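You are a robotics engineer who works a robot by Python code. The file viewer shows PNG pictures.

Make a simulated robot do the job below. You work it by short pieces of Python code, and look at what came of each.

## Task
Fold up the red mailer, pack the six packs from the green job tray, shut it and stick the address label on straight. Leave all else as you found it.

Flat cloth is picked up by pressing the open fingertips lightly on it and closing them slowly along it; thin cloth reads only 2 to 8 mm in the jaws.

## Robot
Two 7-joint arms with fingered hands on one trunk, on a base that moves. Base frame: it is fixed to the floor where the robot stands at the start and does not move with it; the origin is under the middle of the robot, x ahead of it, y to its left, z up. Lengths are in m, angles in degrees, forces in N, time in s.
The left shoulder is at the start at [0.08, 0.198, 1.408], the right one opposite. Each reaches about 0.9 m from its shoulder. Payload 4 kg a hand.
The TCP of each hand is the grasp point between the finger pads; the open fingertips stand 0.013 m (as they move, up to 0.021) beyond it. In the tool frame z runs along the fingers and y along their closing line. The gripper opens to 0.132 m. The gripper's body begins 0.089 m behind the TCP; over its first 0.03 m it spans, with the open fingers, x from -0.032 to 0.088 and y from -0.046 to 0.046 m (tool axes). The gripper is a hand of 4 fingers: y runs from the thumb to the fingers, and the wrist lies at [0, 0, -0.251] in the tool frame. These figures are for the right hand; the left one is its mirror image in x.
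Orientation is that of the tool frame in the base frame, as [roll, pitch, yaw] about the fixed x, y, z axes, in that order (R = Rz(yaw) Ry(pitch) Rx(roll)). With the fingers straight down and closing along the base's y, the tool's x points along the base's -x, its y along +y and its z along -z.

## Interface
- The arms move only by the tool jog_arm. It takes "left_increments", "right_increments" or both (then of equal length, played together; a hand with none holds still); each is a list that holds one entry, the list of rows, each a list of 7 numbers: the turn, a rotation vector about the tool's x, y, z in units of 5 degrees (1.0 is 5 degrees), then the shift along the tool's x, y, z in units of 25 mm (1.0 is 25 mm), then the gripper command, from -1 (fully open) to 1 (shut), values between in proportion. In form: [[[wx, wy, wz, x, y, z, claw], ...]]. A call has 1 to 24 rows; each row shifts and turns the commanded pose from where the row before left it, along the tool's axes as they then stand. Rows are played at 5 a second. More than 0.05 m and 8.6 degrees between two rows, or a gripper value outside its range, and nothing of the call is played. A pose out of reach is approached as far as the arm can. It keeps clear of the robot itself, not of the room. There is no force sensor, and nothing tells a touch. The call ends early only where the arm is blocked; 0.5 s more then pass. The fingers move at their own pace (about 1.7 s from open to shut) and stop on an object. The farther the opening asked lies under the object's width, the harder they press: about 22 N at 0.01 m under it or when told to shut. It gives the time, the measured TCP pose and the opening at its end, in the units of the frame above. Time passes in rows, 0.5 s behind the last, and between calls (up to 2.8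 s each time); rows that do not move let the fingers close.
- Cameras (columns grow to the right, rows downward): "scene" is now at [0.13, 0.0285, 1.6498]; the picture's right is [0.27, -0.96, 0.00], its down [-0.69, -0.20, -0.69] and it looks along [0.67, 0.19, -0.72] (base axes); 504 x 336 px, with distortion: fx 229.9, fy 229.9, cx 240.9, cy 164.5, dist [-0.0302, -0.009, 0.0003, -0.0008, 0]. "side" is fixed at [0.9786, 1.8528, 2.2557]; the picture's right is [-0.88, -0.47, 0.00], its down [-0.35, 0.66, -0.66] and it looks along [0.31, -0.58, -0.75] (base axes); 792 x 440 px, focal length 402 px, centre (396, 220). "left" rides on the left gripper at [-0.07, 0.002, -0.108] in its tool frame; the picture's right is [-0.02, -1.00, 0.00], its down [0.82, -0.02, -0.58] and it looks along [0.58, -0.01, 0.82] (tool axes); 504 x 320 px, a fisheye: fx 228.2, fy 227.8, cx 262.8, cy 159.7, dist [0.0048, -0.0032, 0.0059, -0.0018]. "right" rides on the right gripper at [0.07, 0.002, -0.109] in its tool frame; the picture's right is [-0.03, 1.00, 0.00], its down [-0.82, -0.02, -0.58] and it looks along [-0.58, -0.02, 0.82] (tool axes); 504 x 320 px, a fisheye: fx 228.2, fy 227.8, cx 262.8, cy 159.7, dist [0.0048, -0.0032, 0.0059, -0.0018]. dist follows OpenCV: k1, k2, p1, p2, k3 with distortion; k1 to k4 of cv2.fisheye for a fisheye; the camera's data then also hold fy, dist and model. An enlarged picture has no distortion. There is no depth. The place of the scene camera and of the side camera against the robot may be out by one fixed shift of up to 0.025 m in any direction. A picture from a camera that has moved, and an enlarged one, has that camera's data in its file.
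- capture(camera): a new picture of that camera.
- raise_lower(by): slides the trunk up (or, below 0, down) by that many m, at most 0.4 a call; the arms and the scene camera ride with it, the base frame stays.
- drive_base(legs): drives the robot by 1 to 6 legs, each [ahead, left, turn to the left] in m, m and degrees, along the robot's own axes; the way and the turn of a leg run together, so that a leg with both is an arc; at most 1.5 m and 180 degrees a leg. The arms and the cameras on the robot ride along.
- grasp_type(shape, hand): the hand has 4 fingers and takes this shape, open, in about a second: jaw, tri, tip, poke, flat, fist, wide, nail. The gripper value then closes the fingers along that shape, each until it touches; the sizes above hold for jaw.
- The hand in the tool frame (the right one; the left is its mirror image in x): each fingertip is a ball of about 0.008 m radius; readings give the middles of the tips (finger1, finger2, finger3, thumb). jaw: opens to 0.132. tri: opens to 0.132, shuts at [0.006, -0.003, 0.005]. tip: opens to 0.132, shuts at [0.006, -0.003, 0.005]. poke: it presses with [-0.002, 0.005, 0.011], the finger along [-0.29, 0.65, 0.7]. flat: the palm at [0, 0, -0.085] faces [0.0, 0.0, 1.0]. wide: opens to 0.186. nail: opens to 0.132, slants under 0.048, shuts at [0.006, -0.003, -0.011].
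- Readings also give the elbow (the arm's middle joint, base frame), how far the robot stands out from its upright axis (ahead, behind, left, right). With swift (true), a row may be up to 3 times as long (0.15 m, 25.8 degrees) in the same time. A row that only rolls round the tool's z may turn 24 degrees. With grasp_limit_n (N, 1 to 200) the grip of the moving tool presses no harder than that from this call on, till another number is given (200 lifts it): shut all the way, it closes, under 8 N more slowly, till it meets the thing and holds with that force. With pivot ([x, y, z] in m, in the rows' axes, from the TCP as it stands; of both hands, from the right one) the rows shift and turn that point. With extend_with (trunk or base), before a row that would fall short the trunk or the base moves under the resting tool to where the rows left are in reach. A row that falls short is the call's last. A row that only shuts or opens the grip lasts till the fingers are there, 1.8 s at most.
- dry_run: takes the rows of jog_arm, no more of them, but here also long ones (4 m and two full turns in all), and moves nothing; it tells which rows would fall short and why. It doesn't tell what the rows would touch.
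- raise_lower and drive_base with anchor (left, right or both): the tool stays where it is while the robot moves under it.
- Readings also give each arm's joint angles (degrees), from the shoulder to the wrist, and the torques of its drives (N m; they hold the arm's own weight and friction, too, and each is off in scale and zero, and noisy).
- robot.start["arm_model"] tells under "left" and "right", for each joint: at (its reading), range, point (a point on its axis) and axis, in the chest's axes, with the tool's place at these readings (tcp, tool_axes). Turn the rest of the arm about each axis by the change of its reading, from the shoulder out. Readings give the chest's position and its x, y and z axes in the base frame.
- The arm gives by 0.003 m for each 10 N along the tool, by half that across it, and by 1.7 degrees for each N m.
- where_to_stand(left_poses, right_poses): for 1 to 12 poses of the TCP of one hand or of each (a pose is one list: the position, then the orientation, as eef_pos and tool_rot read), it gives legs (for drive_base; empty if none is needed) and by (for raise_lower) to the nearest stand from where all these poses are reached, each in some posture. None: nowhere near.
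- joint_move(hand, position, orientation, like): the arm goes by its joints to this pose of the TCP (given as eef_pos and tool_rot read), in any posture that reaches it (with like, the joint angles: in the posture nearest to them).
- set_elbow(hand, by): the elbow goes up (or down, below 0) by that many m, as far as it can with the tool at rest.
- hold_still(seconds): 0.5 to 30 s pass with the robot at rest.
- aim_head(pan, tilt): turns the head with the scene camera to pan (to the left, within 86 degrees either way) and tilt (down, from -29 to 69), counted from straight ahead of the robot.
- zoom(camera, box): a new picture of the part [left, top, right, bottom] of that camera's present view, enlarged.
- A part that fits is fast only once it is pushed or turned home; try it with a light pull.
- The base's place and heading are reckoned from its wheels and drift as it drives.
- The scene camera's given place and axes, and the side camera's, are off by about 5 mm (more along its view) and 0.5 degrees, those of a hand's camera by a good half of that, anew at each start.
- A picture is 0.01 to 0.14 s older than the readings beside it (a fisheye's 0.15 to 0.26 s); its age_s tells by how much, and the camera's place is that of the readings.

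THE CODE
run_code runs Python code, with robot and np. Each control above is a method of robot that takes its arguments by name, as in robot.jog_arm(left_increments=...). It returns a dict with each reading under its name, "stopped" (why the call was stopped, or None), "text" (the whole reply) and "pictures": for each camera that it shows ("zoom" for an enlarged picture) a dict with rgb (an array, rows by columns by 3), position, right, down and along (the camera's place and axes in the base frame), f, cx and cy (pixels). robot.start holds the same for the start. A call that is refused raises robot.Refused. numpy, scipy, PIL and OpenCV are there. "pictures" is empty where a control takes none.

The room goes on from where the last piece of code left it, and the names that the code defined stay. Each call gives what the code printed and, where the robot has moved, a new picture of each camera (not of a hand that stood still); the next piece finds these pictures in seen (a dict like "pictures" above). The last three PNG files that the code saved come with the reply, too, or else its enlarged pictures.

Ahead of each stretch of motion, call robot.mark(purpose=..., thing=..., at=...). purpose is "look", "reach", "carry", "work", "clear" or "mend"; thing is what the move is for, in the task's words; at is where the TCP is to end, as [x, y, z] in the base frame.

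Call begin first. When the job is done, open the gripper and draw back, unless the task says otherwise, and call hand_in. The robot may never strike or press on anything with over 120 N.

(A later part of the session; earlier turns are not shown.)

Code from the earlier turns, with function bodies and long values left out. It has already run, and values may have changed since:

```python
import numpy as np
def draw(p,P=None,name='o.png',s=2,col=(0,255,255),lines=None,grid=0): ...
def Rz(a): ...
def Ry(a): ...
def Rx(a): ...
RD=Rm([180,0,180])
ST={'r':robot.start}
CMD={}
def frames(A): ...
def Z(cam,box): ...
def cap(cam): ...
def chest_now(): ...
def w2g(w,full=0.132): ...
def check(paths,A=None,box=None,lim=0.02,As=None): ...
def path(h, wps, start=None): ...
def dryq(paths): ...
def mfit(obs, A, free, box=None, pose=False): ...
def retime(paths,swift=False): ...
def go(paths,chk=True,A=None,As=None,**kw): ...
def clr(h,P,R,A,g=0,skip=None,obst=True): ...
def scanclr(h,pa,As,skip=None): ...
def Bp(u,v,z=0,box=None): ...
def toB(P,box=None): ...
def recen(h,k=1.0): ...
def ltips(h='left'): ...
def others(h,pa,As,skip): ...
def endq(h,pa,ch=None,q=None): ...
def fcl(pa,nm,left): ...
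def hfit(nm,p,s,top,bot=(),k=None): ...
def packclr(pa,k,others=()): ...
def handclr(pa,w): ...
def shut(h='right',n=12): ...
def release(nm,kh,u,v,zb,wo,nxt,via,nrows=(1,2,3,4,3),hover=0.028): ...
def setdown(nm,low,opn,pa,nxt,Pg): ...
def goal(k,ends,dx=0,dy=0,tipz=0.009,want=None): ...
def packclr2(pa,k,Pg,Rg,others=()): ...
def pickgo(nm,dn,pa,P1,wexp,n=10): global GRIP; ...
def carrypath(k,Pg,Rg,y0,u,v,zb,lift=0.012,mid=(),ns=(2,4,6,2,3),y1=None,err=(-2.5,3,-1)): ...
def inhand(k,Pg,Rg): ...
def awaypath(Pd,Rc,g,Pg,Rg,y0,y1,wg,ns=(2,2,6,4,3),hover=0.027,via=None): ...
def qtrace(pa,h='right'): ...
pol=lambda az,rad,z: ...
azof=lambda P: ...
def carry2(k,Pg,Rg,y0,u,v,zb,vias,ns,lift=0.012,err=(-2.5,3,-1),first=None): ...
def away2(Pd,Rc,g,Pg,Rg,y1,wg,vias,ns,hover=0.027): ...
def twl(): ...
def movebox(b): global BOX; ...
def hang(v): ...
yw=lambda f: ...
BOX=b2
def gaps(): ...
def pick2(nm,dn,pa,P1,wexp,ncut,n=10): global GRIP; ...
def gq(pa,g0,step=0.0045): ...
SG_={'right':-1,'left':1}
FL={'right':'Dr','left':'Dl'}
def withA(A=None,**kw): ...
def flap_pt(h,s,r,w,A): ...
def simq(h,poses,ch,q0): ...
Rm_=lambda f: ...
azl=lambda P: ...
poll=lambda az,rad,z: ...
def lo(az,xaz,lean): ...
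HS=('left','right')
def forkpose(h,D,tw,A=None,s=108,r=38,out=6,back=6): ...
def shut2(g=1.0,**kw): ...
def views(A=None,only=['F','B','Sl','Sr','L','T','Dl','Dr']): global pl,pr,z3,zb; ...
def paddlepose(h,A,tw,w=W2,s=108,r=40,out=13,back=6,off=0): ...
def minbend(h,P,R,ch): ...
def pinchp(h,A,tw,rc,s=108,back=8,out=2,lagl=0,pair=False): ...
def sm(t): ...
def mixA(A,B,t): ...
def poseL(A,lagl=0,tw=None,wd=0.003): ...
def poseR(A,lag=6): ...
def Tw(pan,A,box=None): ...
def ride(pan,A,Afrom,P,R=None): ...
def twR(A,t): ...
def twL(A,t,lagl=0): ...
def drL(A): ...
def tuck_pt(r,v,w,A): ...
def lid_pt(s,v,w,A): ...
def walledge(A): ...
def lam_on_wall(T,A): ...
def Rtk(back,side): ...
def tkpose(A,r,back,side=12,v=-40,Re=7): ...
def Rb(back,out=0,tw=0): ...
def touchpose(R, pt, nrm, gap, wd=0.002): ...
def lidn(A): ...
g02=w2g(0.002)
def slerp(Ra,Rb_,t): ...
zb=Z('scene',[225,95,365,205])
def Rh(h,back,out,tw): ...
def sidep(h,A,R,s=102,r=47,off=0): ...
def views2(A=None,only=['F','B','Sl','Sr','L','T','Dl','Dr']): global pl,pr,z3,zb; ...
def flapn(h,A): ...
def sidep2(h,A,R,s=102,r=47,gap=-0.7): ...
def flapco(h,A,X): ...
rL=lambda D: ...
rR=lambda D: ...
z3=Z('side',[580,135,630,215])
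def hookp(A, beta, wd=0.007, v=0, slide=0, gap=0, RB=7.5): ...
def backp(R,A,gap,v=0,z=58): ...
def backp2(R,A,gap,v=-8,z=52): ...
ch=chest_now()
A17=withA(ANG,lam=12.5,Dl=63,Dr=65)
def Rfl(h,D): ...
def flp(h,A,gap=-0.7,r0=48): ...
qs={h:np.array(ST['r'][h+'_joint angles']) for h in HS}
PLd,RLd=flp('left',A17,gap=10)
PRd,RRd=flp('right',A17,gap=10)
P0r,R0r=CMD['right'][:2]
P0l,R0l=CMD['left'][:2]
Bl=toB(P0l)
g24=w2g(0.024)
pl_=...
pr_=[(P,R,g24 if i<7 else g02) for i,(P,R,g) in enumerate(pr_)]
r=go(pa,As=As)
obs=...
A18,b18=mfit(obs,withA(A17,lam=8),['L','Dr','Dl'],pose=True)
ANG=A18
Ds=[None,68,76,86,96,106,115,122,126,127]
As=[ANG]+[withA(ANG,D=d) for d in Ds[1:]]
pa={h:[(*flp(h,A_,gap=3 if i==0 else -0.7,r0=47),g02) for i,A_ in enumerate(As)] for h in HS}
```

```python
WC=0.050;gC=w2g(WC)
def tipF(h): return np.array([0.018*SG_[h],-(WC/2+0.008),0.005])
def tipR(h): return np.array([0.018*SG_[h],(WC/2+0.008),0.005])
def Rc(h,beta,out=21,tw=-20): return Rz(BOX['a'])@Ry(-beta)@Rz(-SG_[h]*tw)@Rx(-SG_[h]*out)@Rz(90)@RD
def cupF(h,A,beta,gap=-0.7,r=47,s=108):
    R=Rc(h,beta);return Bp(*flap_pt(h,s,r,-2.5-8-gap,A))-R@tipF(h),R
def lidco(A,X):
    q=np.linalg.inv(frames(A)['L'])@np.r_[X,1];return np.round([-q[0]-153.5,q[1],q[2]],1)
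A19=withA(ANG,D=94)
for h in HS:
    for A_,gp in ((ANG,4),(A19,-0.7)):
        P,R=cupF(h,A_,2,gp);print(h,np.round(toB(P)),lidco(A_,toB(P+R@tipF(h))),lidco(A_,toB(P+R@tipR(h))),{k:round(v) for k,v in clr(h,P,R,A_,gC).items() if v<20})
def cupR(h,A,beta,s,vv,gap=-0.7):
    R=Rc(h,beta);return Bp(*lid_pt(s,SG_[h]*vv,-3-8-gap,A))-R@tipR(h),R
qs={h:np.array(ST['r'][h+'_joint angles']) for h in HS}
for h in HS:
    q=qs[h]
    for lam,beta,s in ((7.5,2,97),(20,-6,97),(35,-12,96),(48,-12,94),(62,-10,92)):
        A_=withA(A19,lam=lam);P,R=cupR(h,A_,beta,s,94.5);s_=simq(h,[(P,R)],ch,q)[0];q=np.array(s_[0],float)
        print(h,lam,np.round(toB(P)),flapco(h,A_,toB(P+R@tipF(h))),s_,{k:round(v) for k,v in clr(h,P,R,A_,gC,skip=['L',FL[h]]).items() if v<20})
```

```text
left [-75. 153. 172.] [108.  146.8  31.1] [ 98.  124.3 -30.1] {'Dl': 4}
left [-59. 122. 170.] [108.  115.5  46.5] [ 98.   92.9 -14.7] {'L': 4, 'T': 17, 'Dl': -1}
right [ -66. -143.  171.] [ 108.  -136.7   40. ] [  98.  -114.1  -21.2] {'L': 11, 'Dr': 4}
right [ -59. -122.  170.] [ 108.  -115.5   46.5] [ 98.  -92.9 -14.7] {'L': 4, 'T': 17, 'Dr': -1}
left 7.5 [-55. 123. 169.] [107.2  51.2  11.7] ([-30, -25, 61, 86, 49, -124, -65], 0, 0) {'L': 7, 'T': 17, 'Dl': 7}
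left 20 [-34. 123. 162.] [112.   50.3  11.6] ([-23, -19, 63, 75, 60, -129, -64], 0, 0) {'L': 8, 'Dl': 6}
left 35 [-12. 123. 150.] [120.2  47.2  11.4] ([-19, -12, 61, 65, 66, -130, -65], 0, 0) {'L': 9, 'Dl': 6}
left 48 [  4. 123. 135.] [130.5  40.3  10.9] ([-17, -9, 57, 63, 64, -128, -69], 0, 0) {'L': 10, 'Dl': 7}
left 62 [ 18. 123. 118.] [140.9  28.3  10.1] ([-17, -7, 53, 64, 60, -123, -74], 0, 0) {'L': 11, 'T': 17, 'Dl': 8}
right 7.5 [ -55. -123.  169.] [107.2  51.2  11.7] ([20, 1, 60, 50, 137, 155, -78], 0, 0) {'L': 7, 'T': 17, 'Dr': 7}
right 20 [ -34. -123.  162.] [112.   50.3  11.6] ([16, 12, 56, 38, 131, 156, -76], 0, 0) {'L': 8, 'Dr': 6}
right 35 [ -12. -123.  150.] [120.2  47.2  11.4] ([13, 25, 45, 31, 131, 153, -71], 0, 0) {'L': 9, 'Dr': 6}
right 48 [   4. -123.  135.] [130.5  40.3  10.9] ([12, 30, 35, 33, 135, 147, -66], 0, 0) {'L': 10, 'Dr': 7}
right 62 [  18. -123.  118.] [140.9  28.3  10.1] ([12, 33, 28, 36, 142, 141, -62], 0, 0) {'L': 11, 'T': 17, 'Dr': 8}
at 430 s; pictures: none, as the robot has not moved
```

```python
pa={};Ds={'left':[63,72,81,89,93,94],'right':[73,76,82,89,93,94]}
for h in HS:
    P,R=cupF(h,ANG,2,5,r=49,s=103)
    p1=path(h,[(P,R,gC,5)])
    p1=[(a,b,w2g(min(WC,0.002+WC*(i+1)/4.5))) for i,(a,b,c) in enumerate(p1)]
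    p2=[(*cupF(h,withA(ANG,D=d),2,-0.7 if (h=='left' or i) else 1.5,r=50-3*(d-57)/37,s=103),gC) for i,d in enumerate(Ds[h])]
    pa[h]=p1+p2
As=[ANG]*5+[withA(ANG,Dl=a,Dr=b) for a,b in zip(Ds['left'],Ds['right'])]
for h in HS:scanclr(h,pa[h],As);others(h,pa[h],As,[FL[h]])
qtrace(pa['left'],'left')
robot.mark(purpose='work',thing='dust flaps of the red mailer',at=pa['right'][-1][0].tolist())
r=go(pa,As=As)
if r:
    views2(A19)
    for h in HS:
        T=ltips(h);print(h,[lidco(A19,t) for t in T])
```

```text
0:Dl-2 1:Dl-1 2:Dl-0 3:Dl2 4:Dl5 5:Dl-1 6:Dl-1 7:Dl-1 8:Dl-1 9:Dl-1 10:Dl-1
0:L32 1:L23 2:L17 3:L18 4:L23 5:L13 6:L8 7:L6 8:L4 9:L4 10:L4
0:Dr10 1:Dr8 2:Dr6 3:Dr5 4:Dr5 5:Dr1 6:Dr-1 7:Dr-1 8:Dr-1 9:Dr-1 10:Dr-1
0:L29 1:L20 2:L10 3:L6 4:L10 5:L8 6:L7 7:L5 8:L4 9:L4 10:L4
radius/q2 403/-32 399/-33 396/-33 392/-33 389/-33 400/-31 407/-29 414/-28 420/-27 423/-26 424/-26
11 rows; left/tip/Dl -2@0, right/tip/Dr -1@6, right/tip/L 4@10, left/tip/L 4@10, left/fing/Dl 5@0, right/fing/Dr 8@6, left/body/T 16@10, right/body/T 16@10 {'left': array([ -31.,  -26.,   60.,   86.,   48., -123.,  -64.]), 'right': array([ 20.,  -0.,  60.,  51., 137., 155., -78.])}
left B [-60.4 120.7 168.9] err [-0.3 -1.   3.4] [0.1 0.  0.1] w 0.0505 q [-31.2, -26.4, 61.7, 85.4, 47.8, -123.4, -63.9] elb [-276.  425.  278.]
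right B [ -59.6 -122.3  165.7] err [ 0.5 -0.6  0.2] [ 0.1 -0.3 -0.2] w 0.0492 q [20.9, -0.7, 60.4, 51.6, 137.4, 155.1, -78.4] elb [-324.   -9.  323.]
left [array([ 82.1, 124.2, -25.1]), array([ 96.4,  92. , -15.7]), array([106.1, 114.2,  46.4]), array([ 92.2, 145.9,  36.7])]
right [array([  78.4, -125.4,  -23.1]), array([ 94.1, -93.5, -14.5]), array([ 103.2, -115.6,   46.4]), array([  88.7, -148.2,   38.1])]
at 432 s; pictures: scene, right, left, side, a.png, b.png, c.png
```

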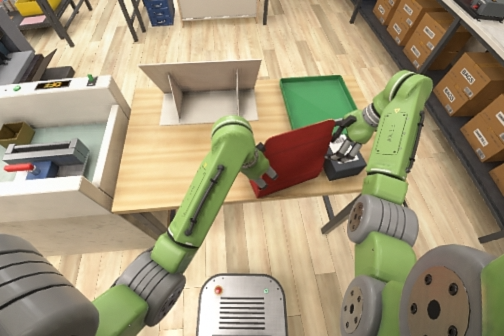

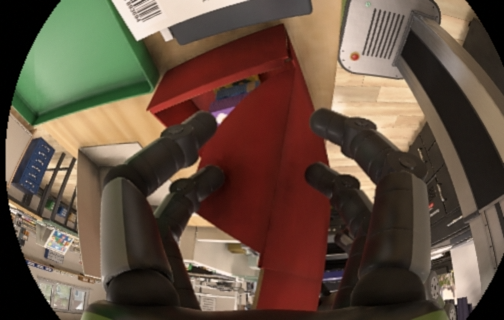

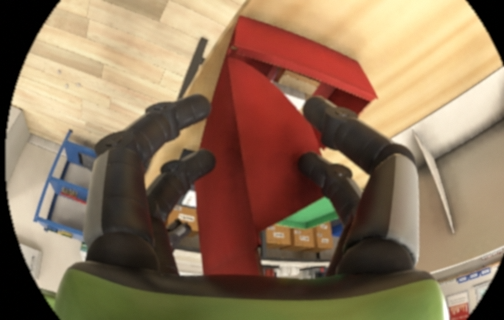

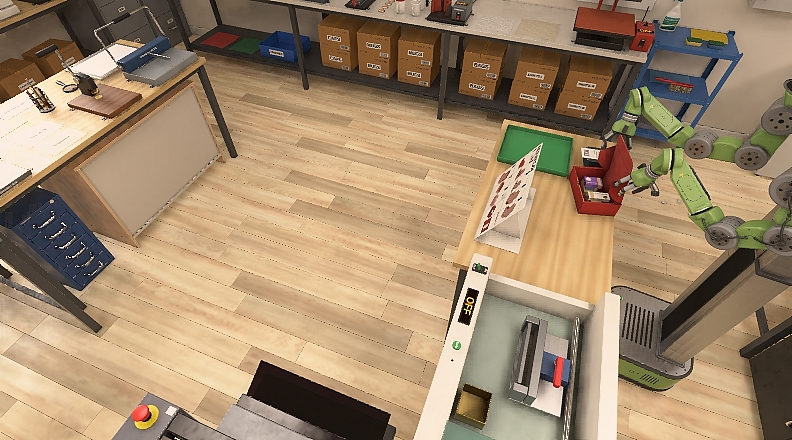

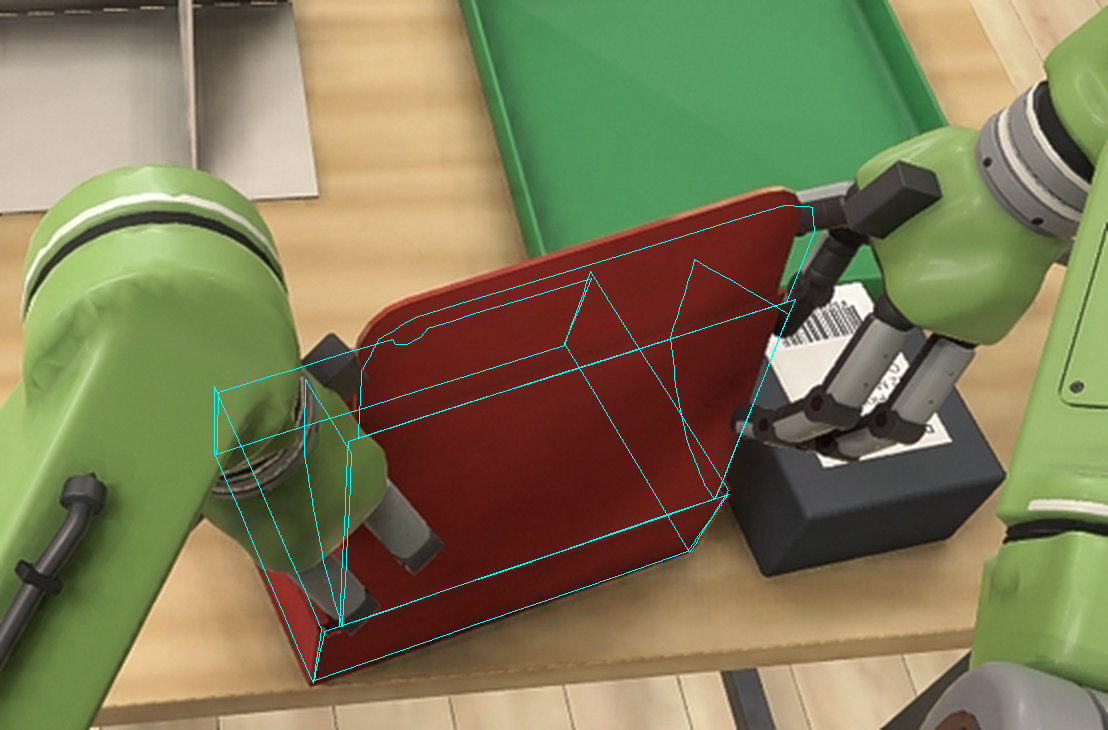

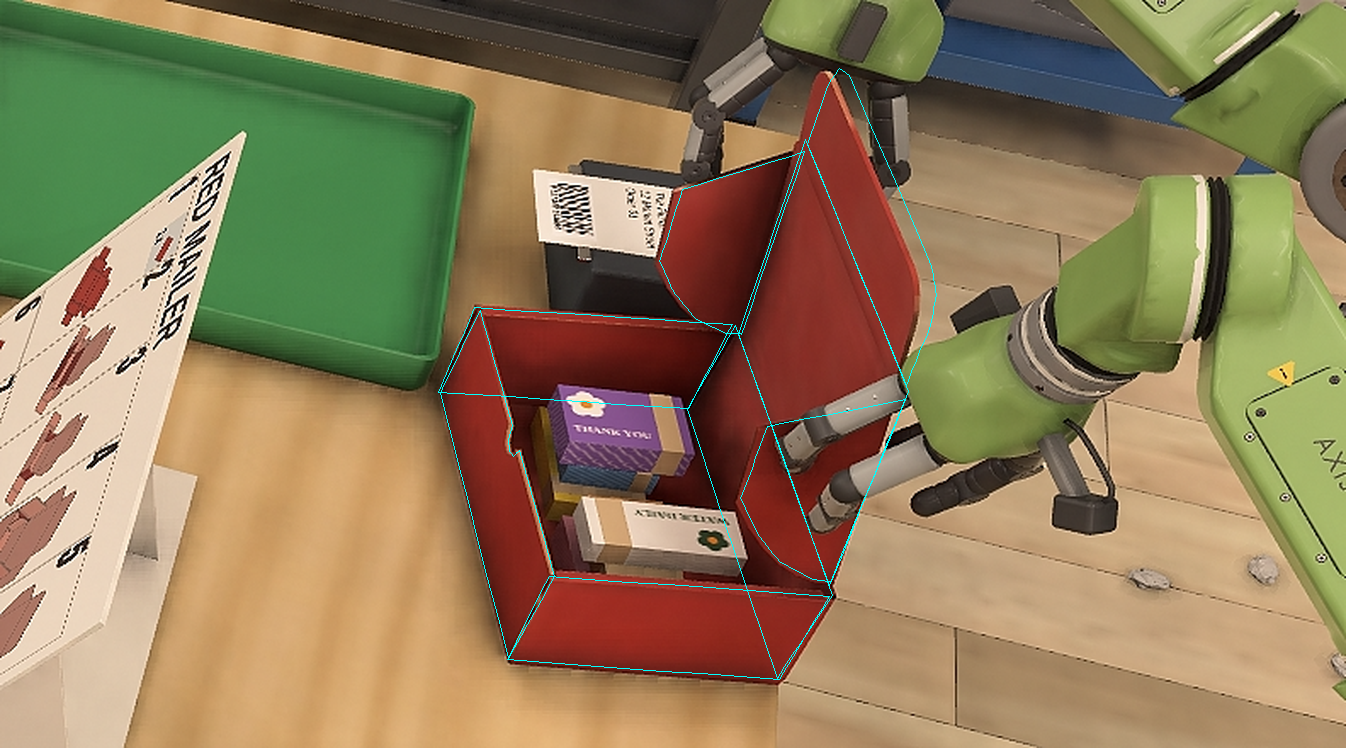

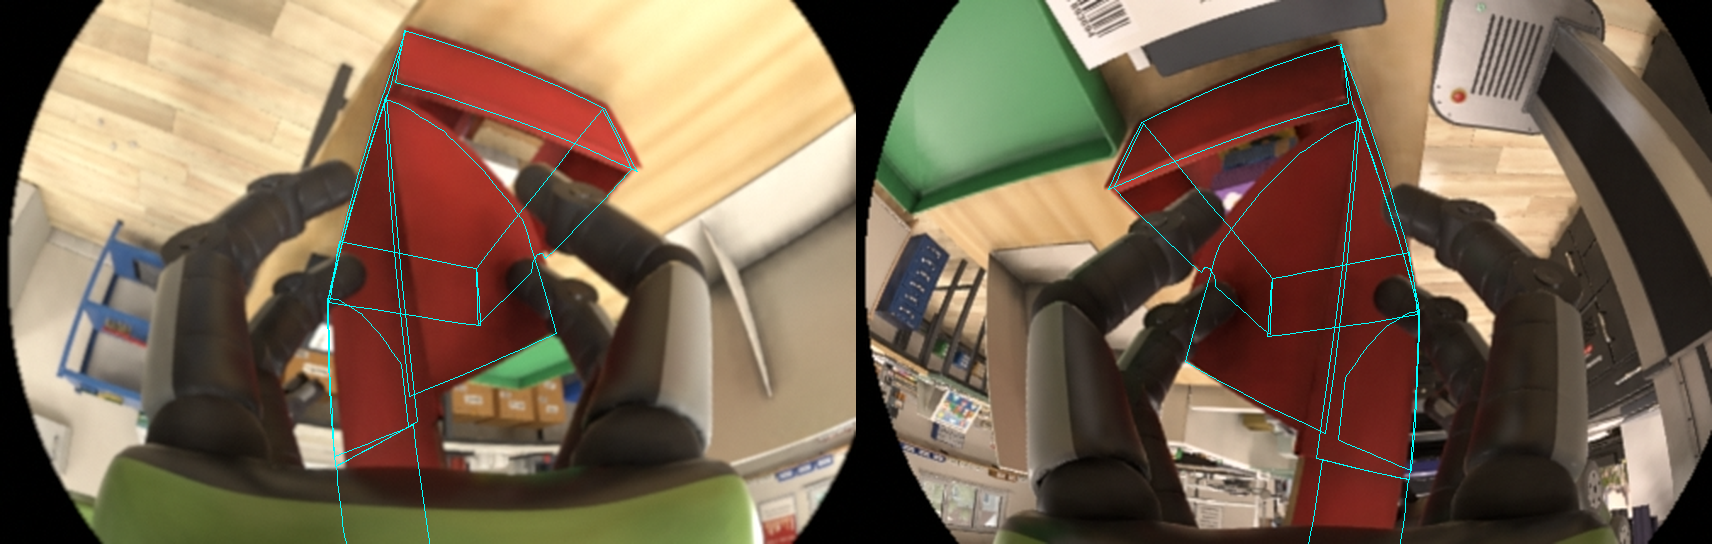

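```python
lams=[9,12,17,23,30,37,44,51,57,61,62]
As=[withA(A19,lam=l) for l in lams]
pa={h:[(*cupR(h,A_,np.interp(l,[7.5,20,35,48,62],[2,-6,-12,-12,-10]),np.interp(l,[9,62],[94,87]),93.5,gap=1 if l<10 else -0.7),gC) for l,A_ in zip(lams,As)] for h in HS}
for h in HS:others(h,pa[h],As,['L',FL[h]]);print([flapco(h,A_,toB(P+R@tipF(h))).tolist() for (P,R,g),A_ in zip(pa[h],As)][::3])
robot.mark(purpose='work',thing='lid of the red mailer',at=pa['right'][-1][0].tolist())
r=go(pa,As=As)
if r:
    A20=As[-1];views2(A20)
    for h in HS:
        T=ltips(h);print(h,[lidco(A20,t) for t in T])
```

```text
0:T16 1:T16 2:T17 3:T21 4:T26 5:T30 6:T28 7:T25 8:T21 9:T17 10:T16
[[104.8, 49.5, 10.6], [109.0, 49.8, 10.6], [122.2, 42.8, 10.1], [135.2, 29.4, 9.1]]
0:T16 1:T16 2:T17 3:T21 4:T26 5:T30 6:T28 7:T25 8:T21 9:T17 10:T16
[[104.8, 49.5, 10.6], [109.0, 49.8, 10.6], [122.2, 42.8, 10.1], [135.2, 29.4, 9.1]]
11 rows; left/tip/Dl -1@10, right/tip/Dr -1@10, right/tip/L -0@7, left/tip/L -0@8, left/body/T 16@0, right/body/T 16@0 {'left': array([ -17.,   -8.,   53.,   64.,   59., -122.,  -74.]), 'right': array([ 12.,  32.,  29.,  37., 141., 141., -62.])}
left B [ 12.8 124.5 118.1] err [-0.7  2.2  2.6] [-0.2  0.3  0. ] w 0.0494 q [-17.4, -8.6, 53.1, 65.0, 59.6, -122.1, -73.7] elb [-213.  398.  287.]
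right B [  13.7 -121.   115.7] err [0.2 1.3 0.2] [ 0.3  0.2 -0.1] w 0.0494 q [12.4, 30.3, 32.8, 32.7, 142.8, 139.0, -60.9] elb [-233.  -37.  360.]
left [array([ 70.7, 128. , -10.5]), array([ 88.5,  95. , -12.1]), array([136.7, 117.9,  25.9]), array([119.8, 149.7,  28.3])]
right [array([  70.5, -124.1,   -7.1]), array([ 87.8, -92.3, -11.5]), array([ 136. , -115.3,   28.7]), array([ 119.3, -146.8,   31.3])]
at 435 s; pictures: scene, right, left, side, a.png, b.png, c.png
```

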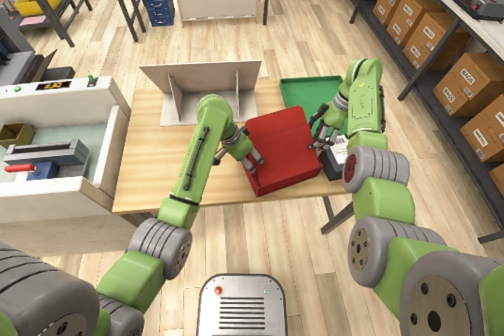

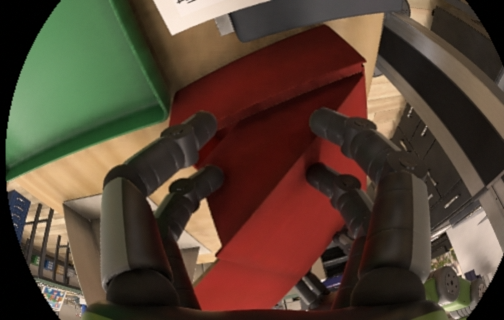

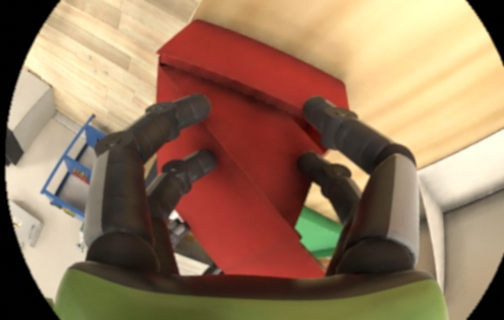

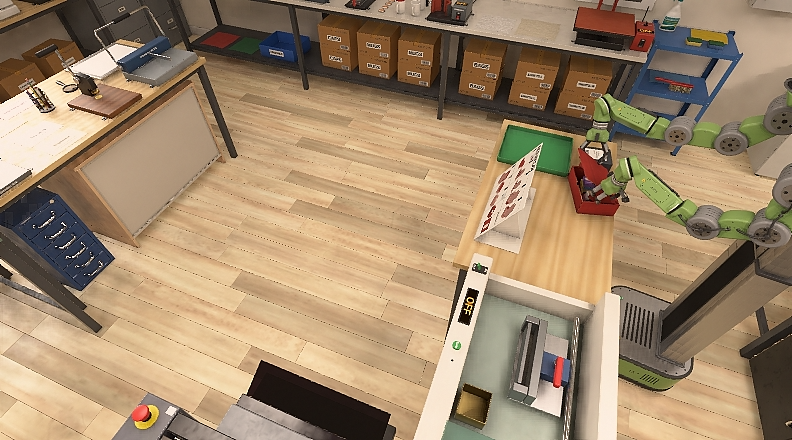

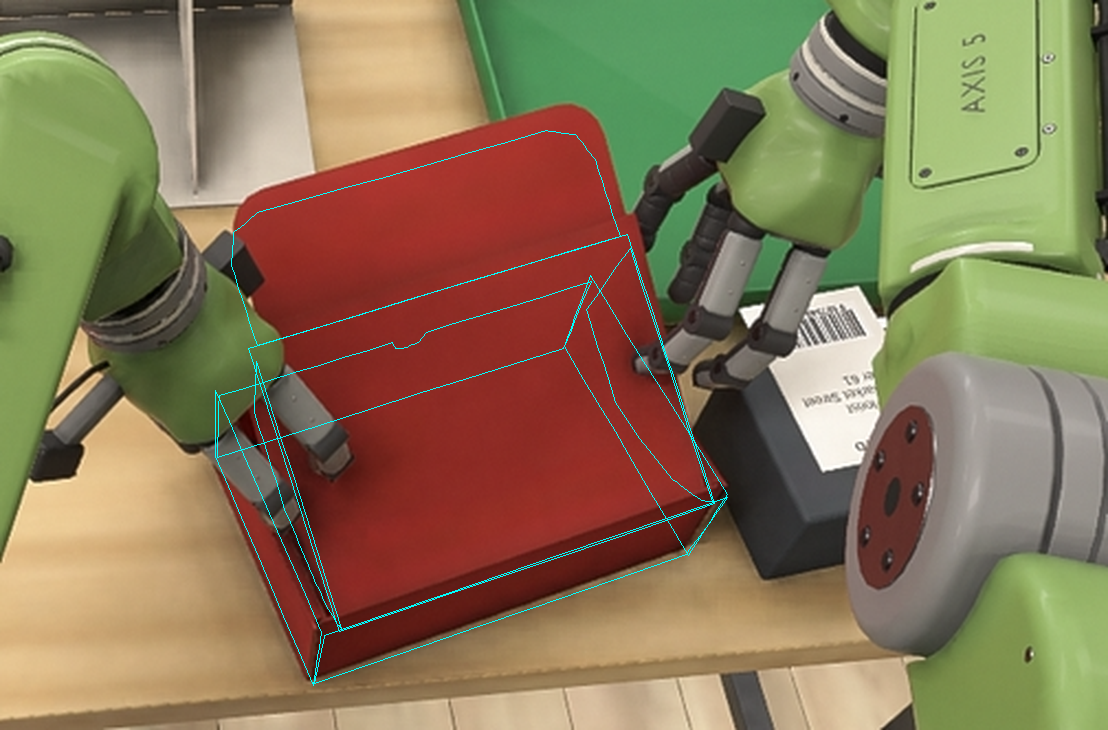

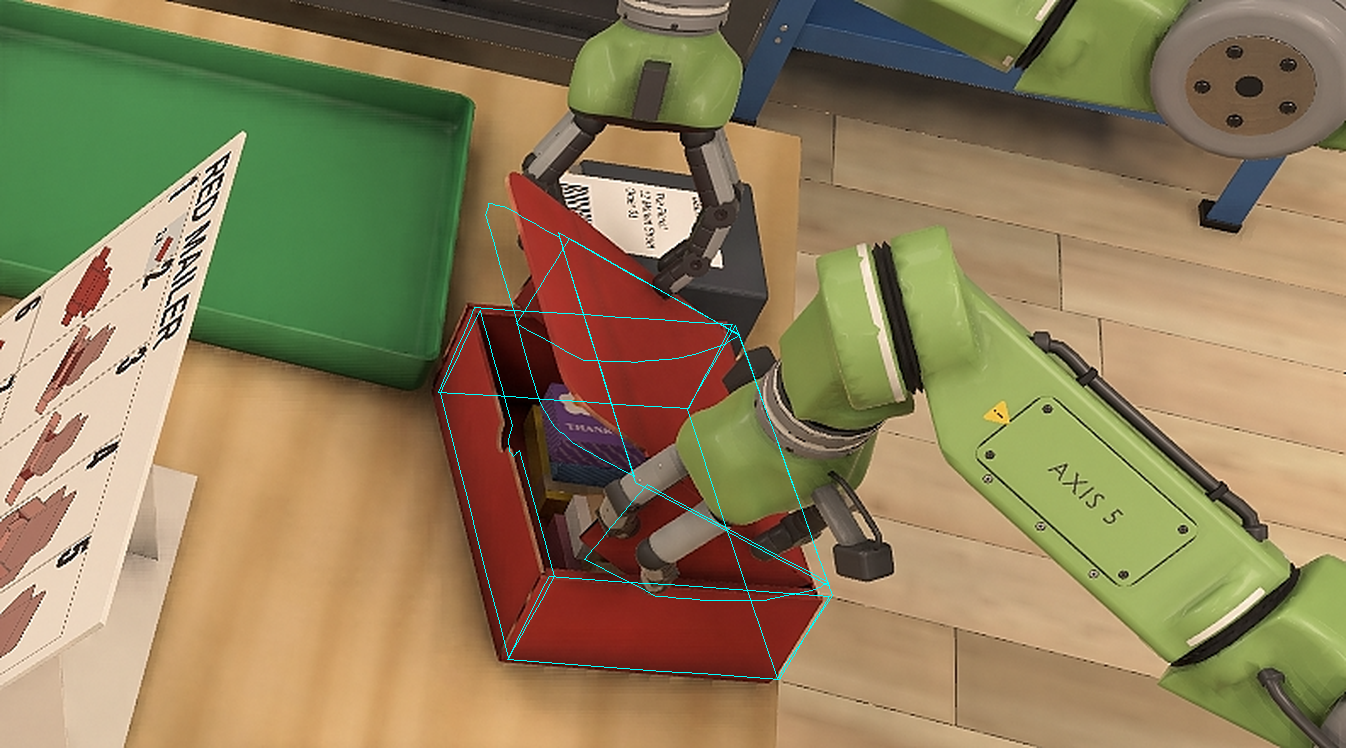

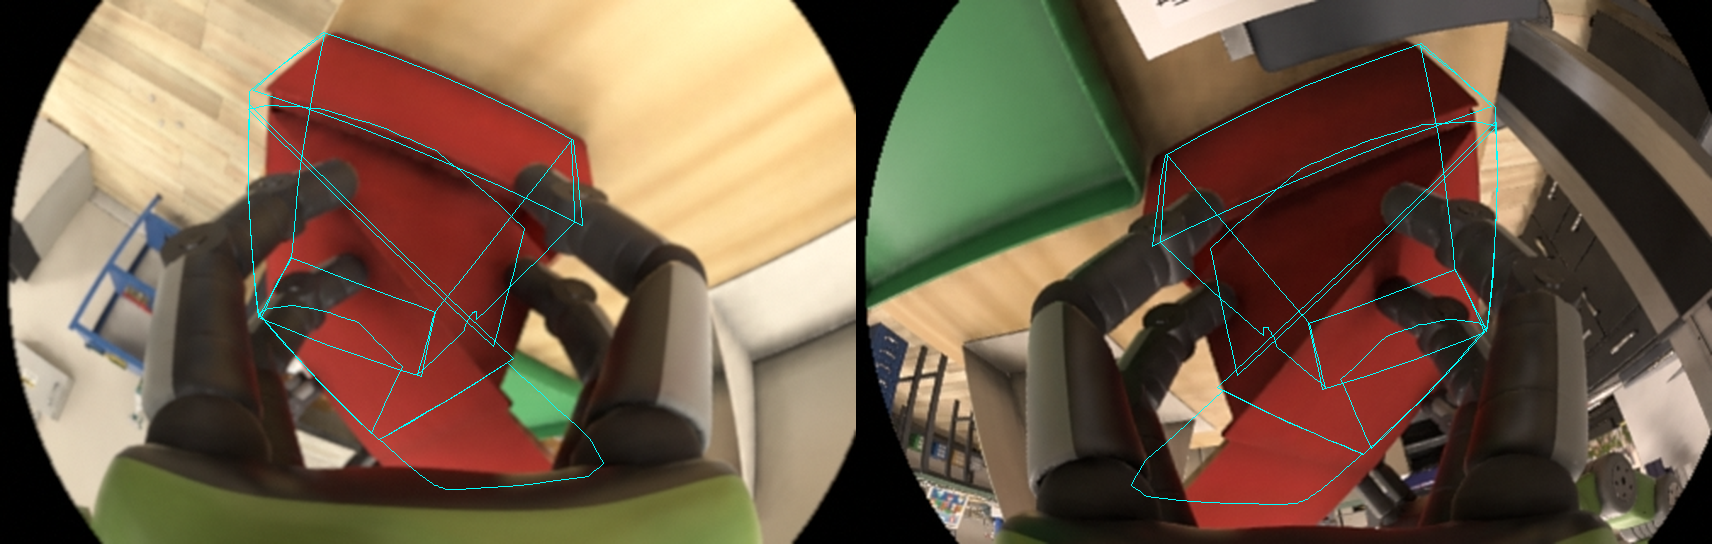

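```python
zb=Z('scene',[235,100,335,205]);draw(zb,None,'a.png',2.6)
pl=cap('left');pr=cap('right');draw(pl,None,'b.png',2.6);draw(pr,None,'c.png',2.6)
```

```text
at 435 s; pictures: a.png, b.png, c.png
```

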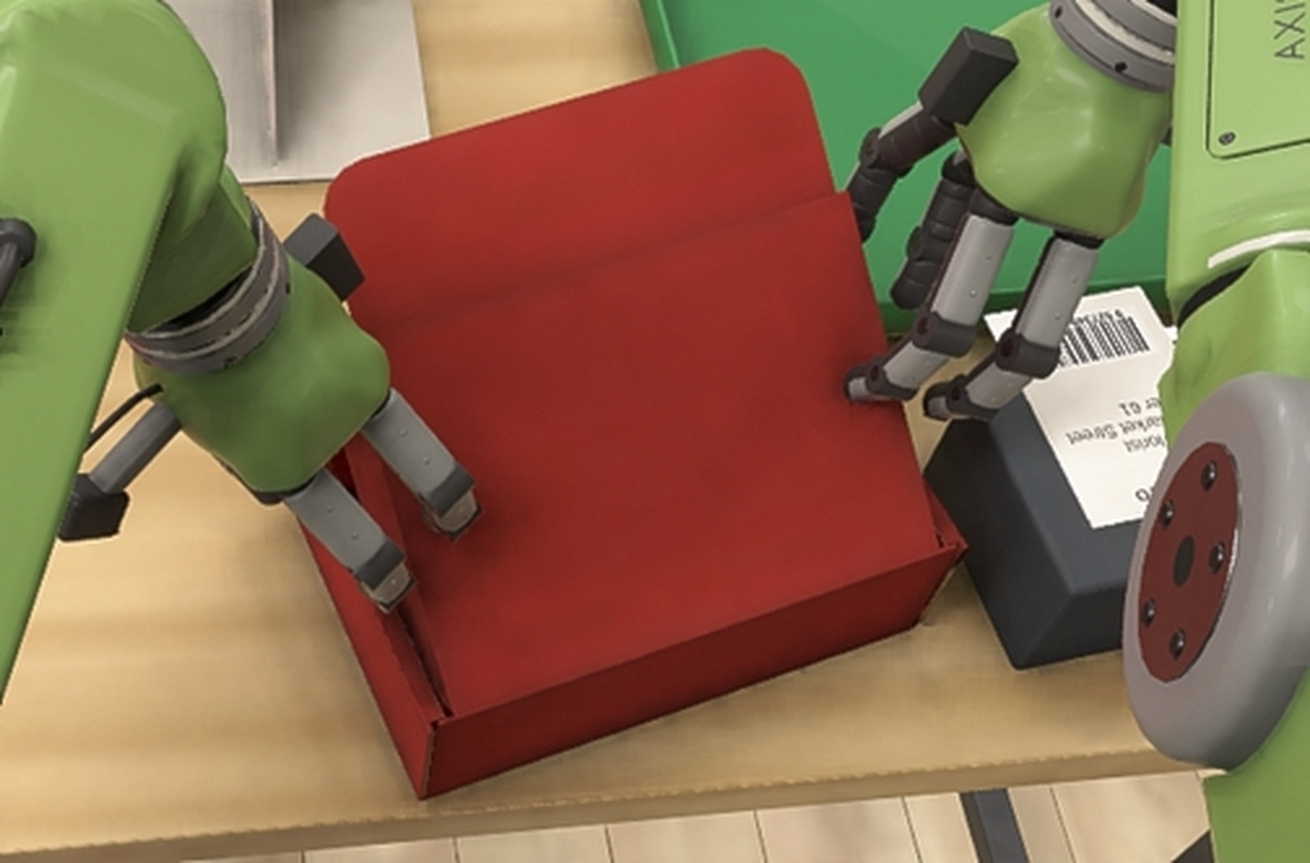

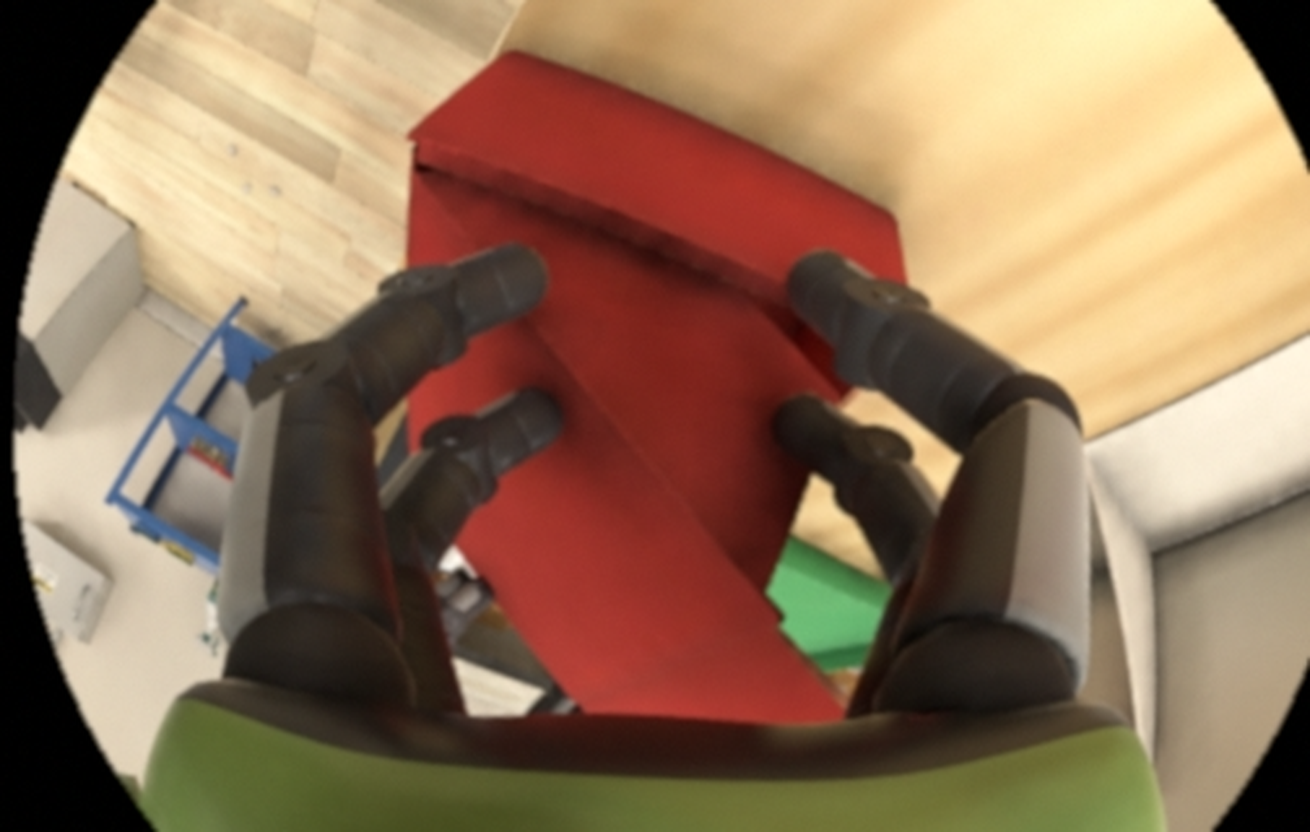

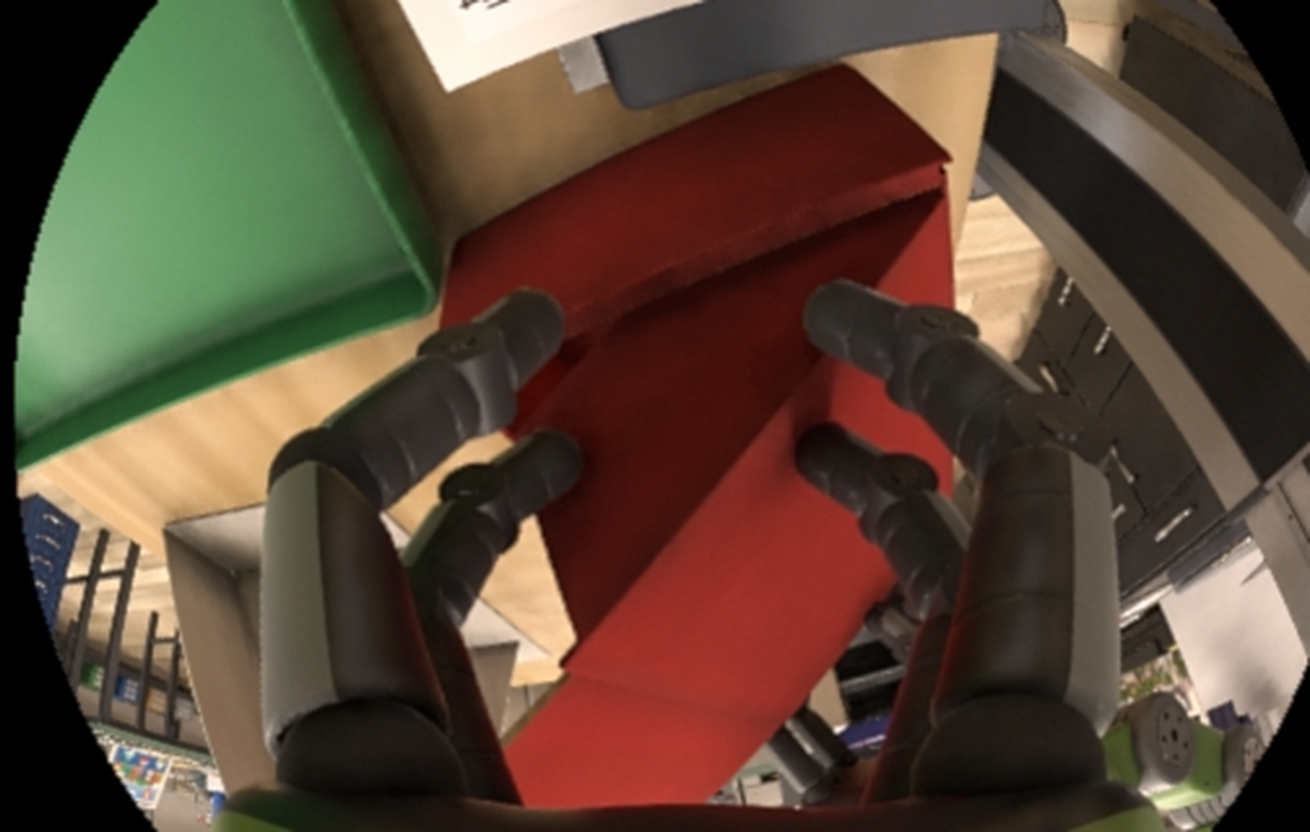

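```python
obs=[(zb,2.6,'base',(-80,120.5),(423,798)),(zb,2.6,'base',(-80,-120.5),(918,624)),(zb,2.6,'L',(-308,-110),(846,193)),(zb,2.6,'B',(-153.5,117.5),(440,721)),(zb,2.6,'B',(-153.5,-117.5),(953,543)),
(z3,1.7,'base',(80,120.5),(502,660)),(z3,1.7,'base',(-80,120.5),(775,681)),(z3,1.7,'F',(153.5,-117.5),(473,305)),(z3,1.7,'F',(153.5,117.5),(545,571)),
(pl,2.6,'base',(-80,120.5),(513,53)),(pl,2.6,'base',(80,120.5),(890,217)),(pl,2.6,'Sl',(-76.5,194),(410,135)),(pl,2.6,'L',(-308,110),(781,617)),
(pr,2.6,'base',(-80,-120.5),(845,66)),(pr,2.6,'base',(80,-120.5),(458,241)),(pr,2.6,'Sr',(-76.5,-194),(950,159)),(pr,2.6,'L',(-308,-110),(562,664))]
A21,b21=mfit(obs,withA(A20,lam=55),['L','B','F'],pose=True)
movebox(b21);ANG=withA(A21,D=90);print(b21,ANG['L']+ANG['B']-90)
views2(ANG)
for h in HS:
    T=ltips(h);print(h,[lidco(ANG,t) for t in T])
```

```text
[ 4.8 -0.5  0.1] {'L': 53.1, 'B': 92.1, 'F': 92.3} [ 0.1  0.4 -1.   1.4  0.3 -0.7 -0.6 -0.2  1.2  0.3 -1.3  0.1 -2.1 -1.  -0.7  2.8  0.3  1.5 -2.9 -0.1 -0.9  0.7  0.4  2.9 -0.9  0.1  2.3  0.4  1.
 -0.  -1.4  2.4 -1.2 -0.3]
{'O': array([0.7948, 0.2572, 0.8841]), 'a': 22.167784504025665} 55.21151381849637
left [array([ 63. , 128.5,  -7.8]), array([80.9, 95.5, -7.3]), array([124.3, 118.3,  36.1]), array([107.2, 150. ,  36.5])]
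right [array([  61.9, -123.6,   -4.8]), array([ 79.8, -91.8,  -7. ]), array([ 122.8, -114.9,   38.5]), array([ 105.8, -146.4,   39.1])]
at 435 s; pictures: a.png, b.png, c.png
```

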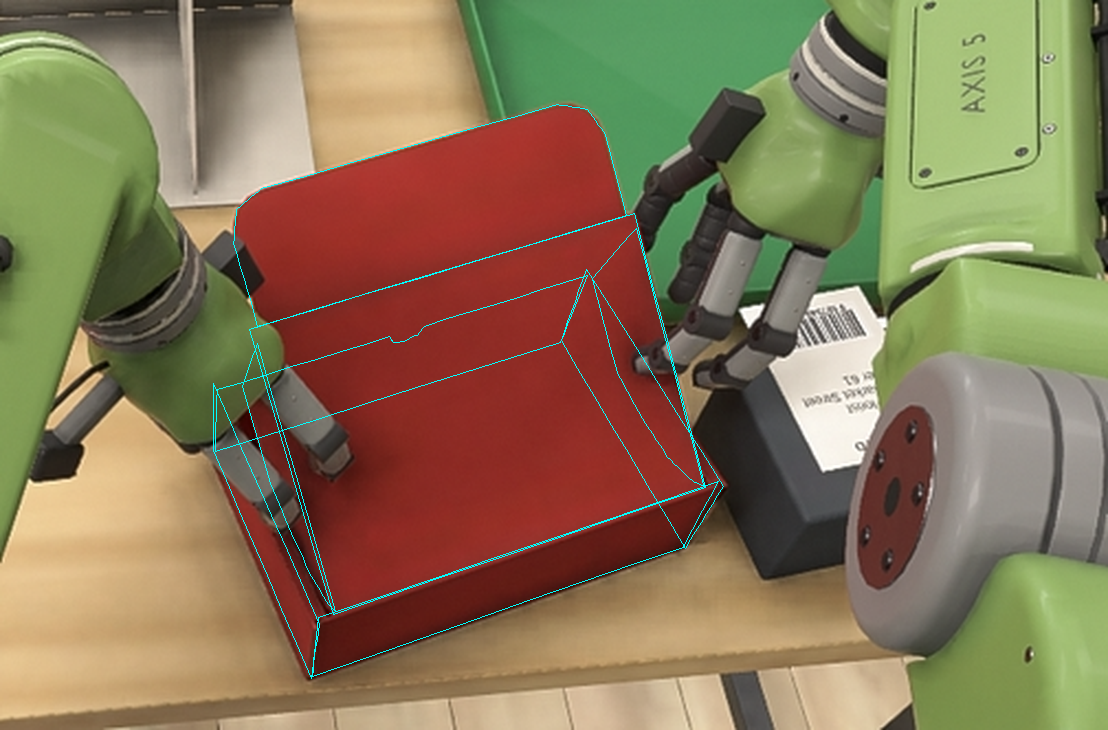

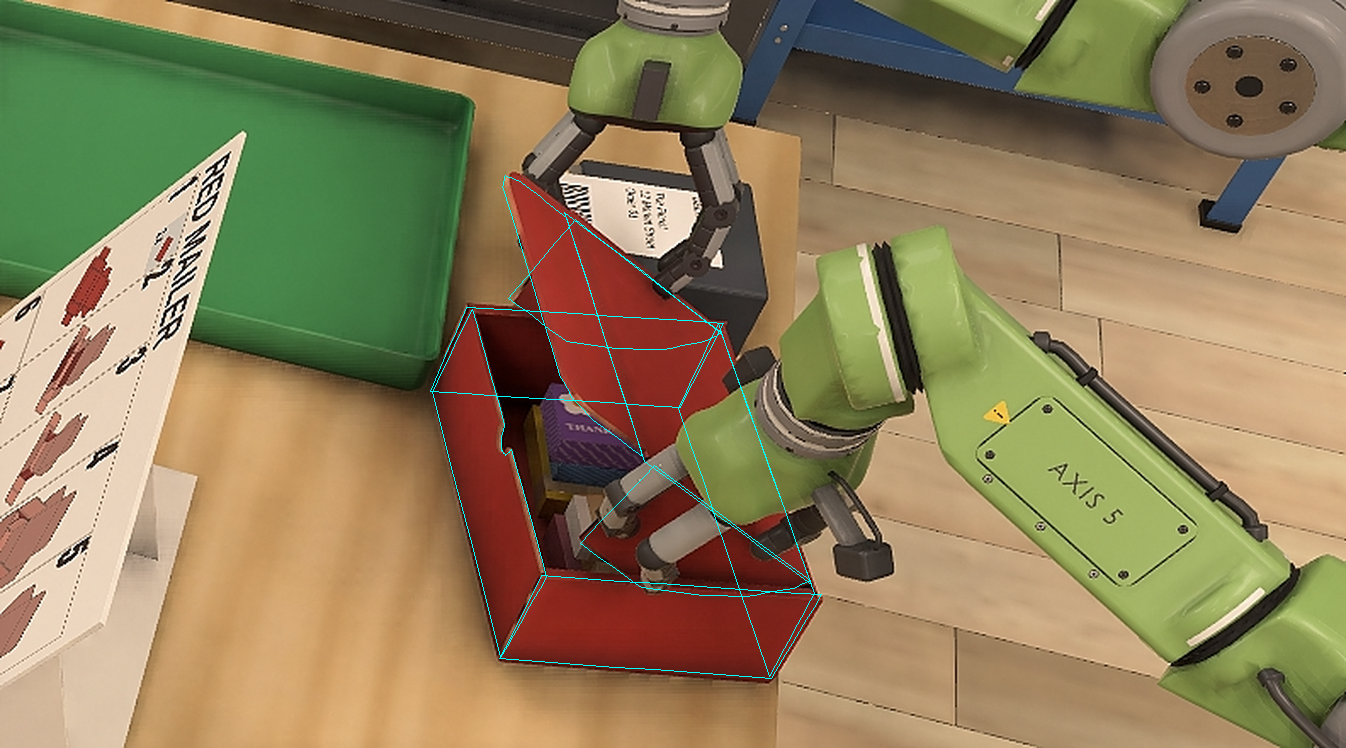

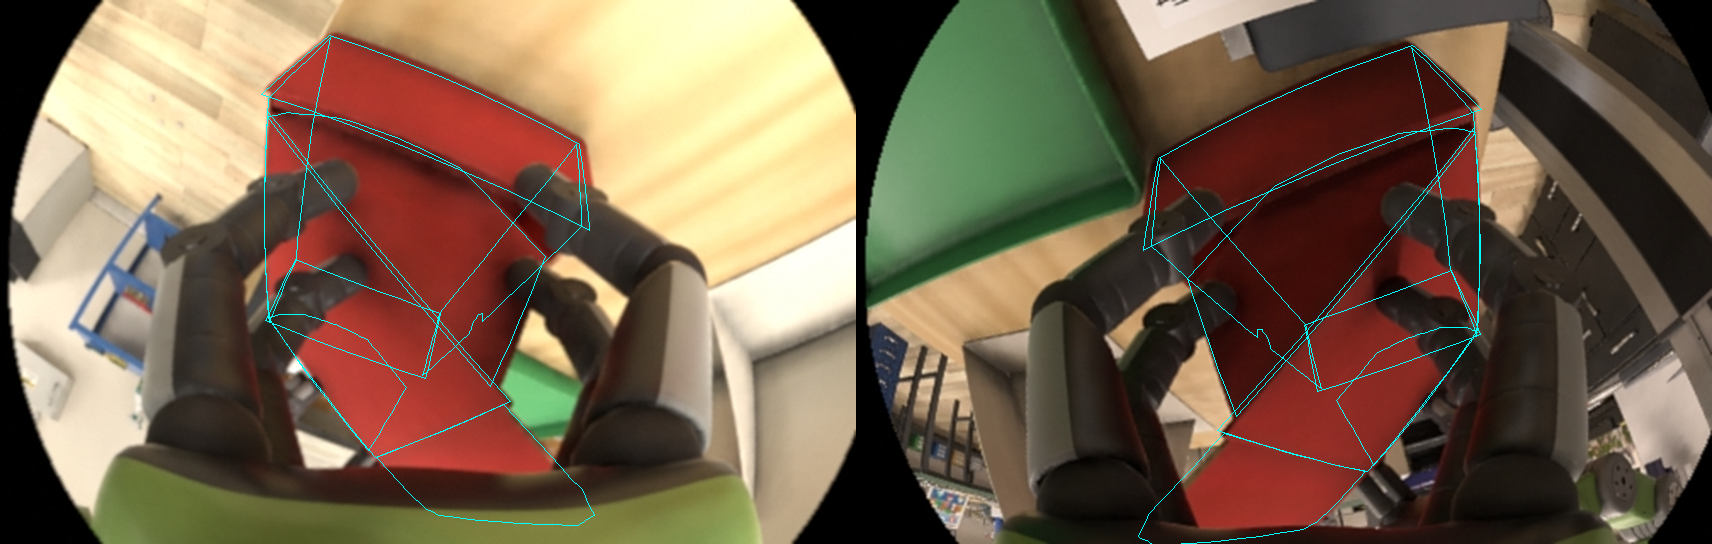

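```python
def tkp(A,r,back,v=0,gap=0):
    R=Rtk(back,0);return Bp(*tuck_pt(r,v,-7.5-gap,A))-R@np.array([-0.018,0,0.005]),R
Pt,Rt=tkp(ANG,62.5,32,gap=9)
P0r,R0r=CMD['right'][:2];Br=toB(P0r);print(Br,toB(Pt))
pr_=path('right',[(Bp(*(Br+[-6,-10,18])),R0r,gC,2),(Bp(20,-122,190),slerp(R0r,Rt,0.25),gC,3),(Bp(70,-70,238),slerp(R0r,Rt,0.65),gC,5),(Bp(*(toB(Pt)+[-6,-8,12])),slerp(R0r,Rt,0.97),gC,4),(Pt,Rt,gC,2)])
scanclr('right',pr_,[ANG]);check({'right':pr_});qtrace(pr_);print(dryq(retime({'right':pr_})))
ch=chest_now();q=endq('right',pr_)
for T,l,r,bk in ((0,89,60,18),(45,86,56,13),(70,80,54,8),(95,66,53,4),(105,64,52,3)):
    A_=withA(ANG,T=T,lam=l,B=88);A_=withA(A_,lam=l);P,R=tkp(A_,r,bk);s_=simq('right',[(P,R)],ch,q)[0];q=np.array(s_[0],float)
    print(T,np.round(toB(P)),s_,{k:round(v) for k,v in clr('right',P,R,A_,gC,skip=['T']).items() if v<35})
```

```text
[   8.4589 -121.8186  115.4618] [104.691   -0.     222.7676]
0:Dr3 1:Dr6 2:Dr-1 3:L1 4:T13 5:T20 6:T21 7:T25 8:T30 9:T34 10:T31 11:T27 12:T23 13:T19 14:T14 15:T6
16 rows; right/tip/Dr -1@2, right/tip/L 1@3, right/tip/T 1@3, right/fing/L 7@2 {'right': array([  -8.,   -5.,   63.,   60.,  154.,  105., -135.])}
radius/q2 508/31 509/31 511/27 515/23 520/21 525/18 531/16 538/13 544/11 547/8 550/4 553/1 557/-2 560/-4 562/-4 564/-5
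every row is in reach
0 [147.  -0.  93.] ([-10, 20, 40, 35, 156, 93, -129], 0, 0) {'T': 7}
45 [135.   0.  60.] ([-10, 24, 35, 30, 155, 92, -128], 0, 0) {'F': 26, 'L': 28, 'T': 3}
70 [119.  -0.  63.] ([-10, 26, 36, 27, 151, 98, -131], 0, 0) {'F': 12, 'L': 15, 'T': 1}
95 [100.  -0.  94.] ([-10, 23, 44, 27, 146, 109, -136], 0, 0) {'F': 7, 'L': 9, 'T': 0}
105 [90. -0. 96.] ([-10, 21, 46, 27, 144, 111, -137], 0, 0) {'F': 10, 'L': 2, 'T': -2}
at 435 s; pictures: scene, side
```

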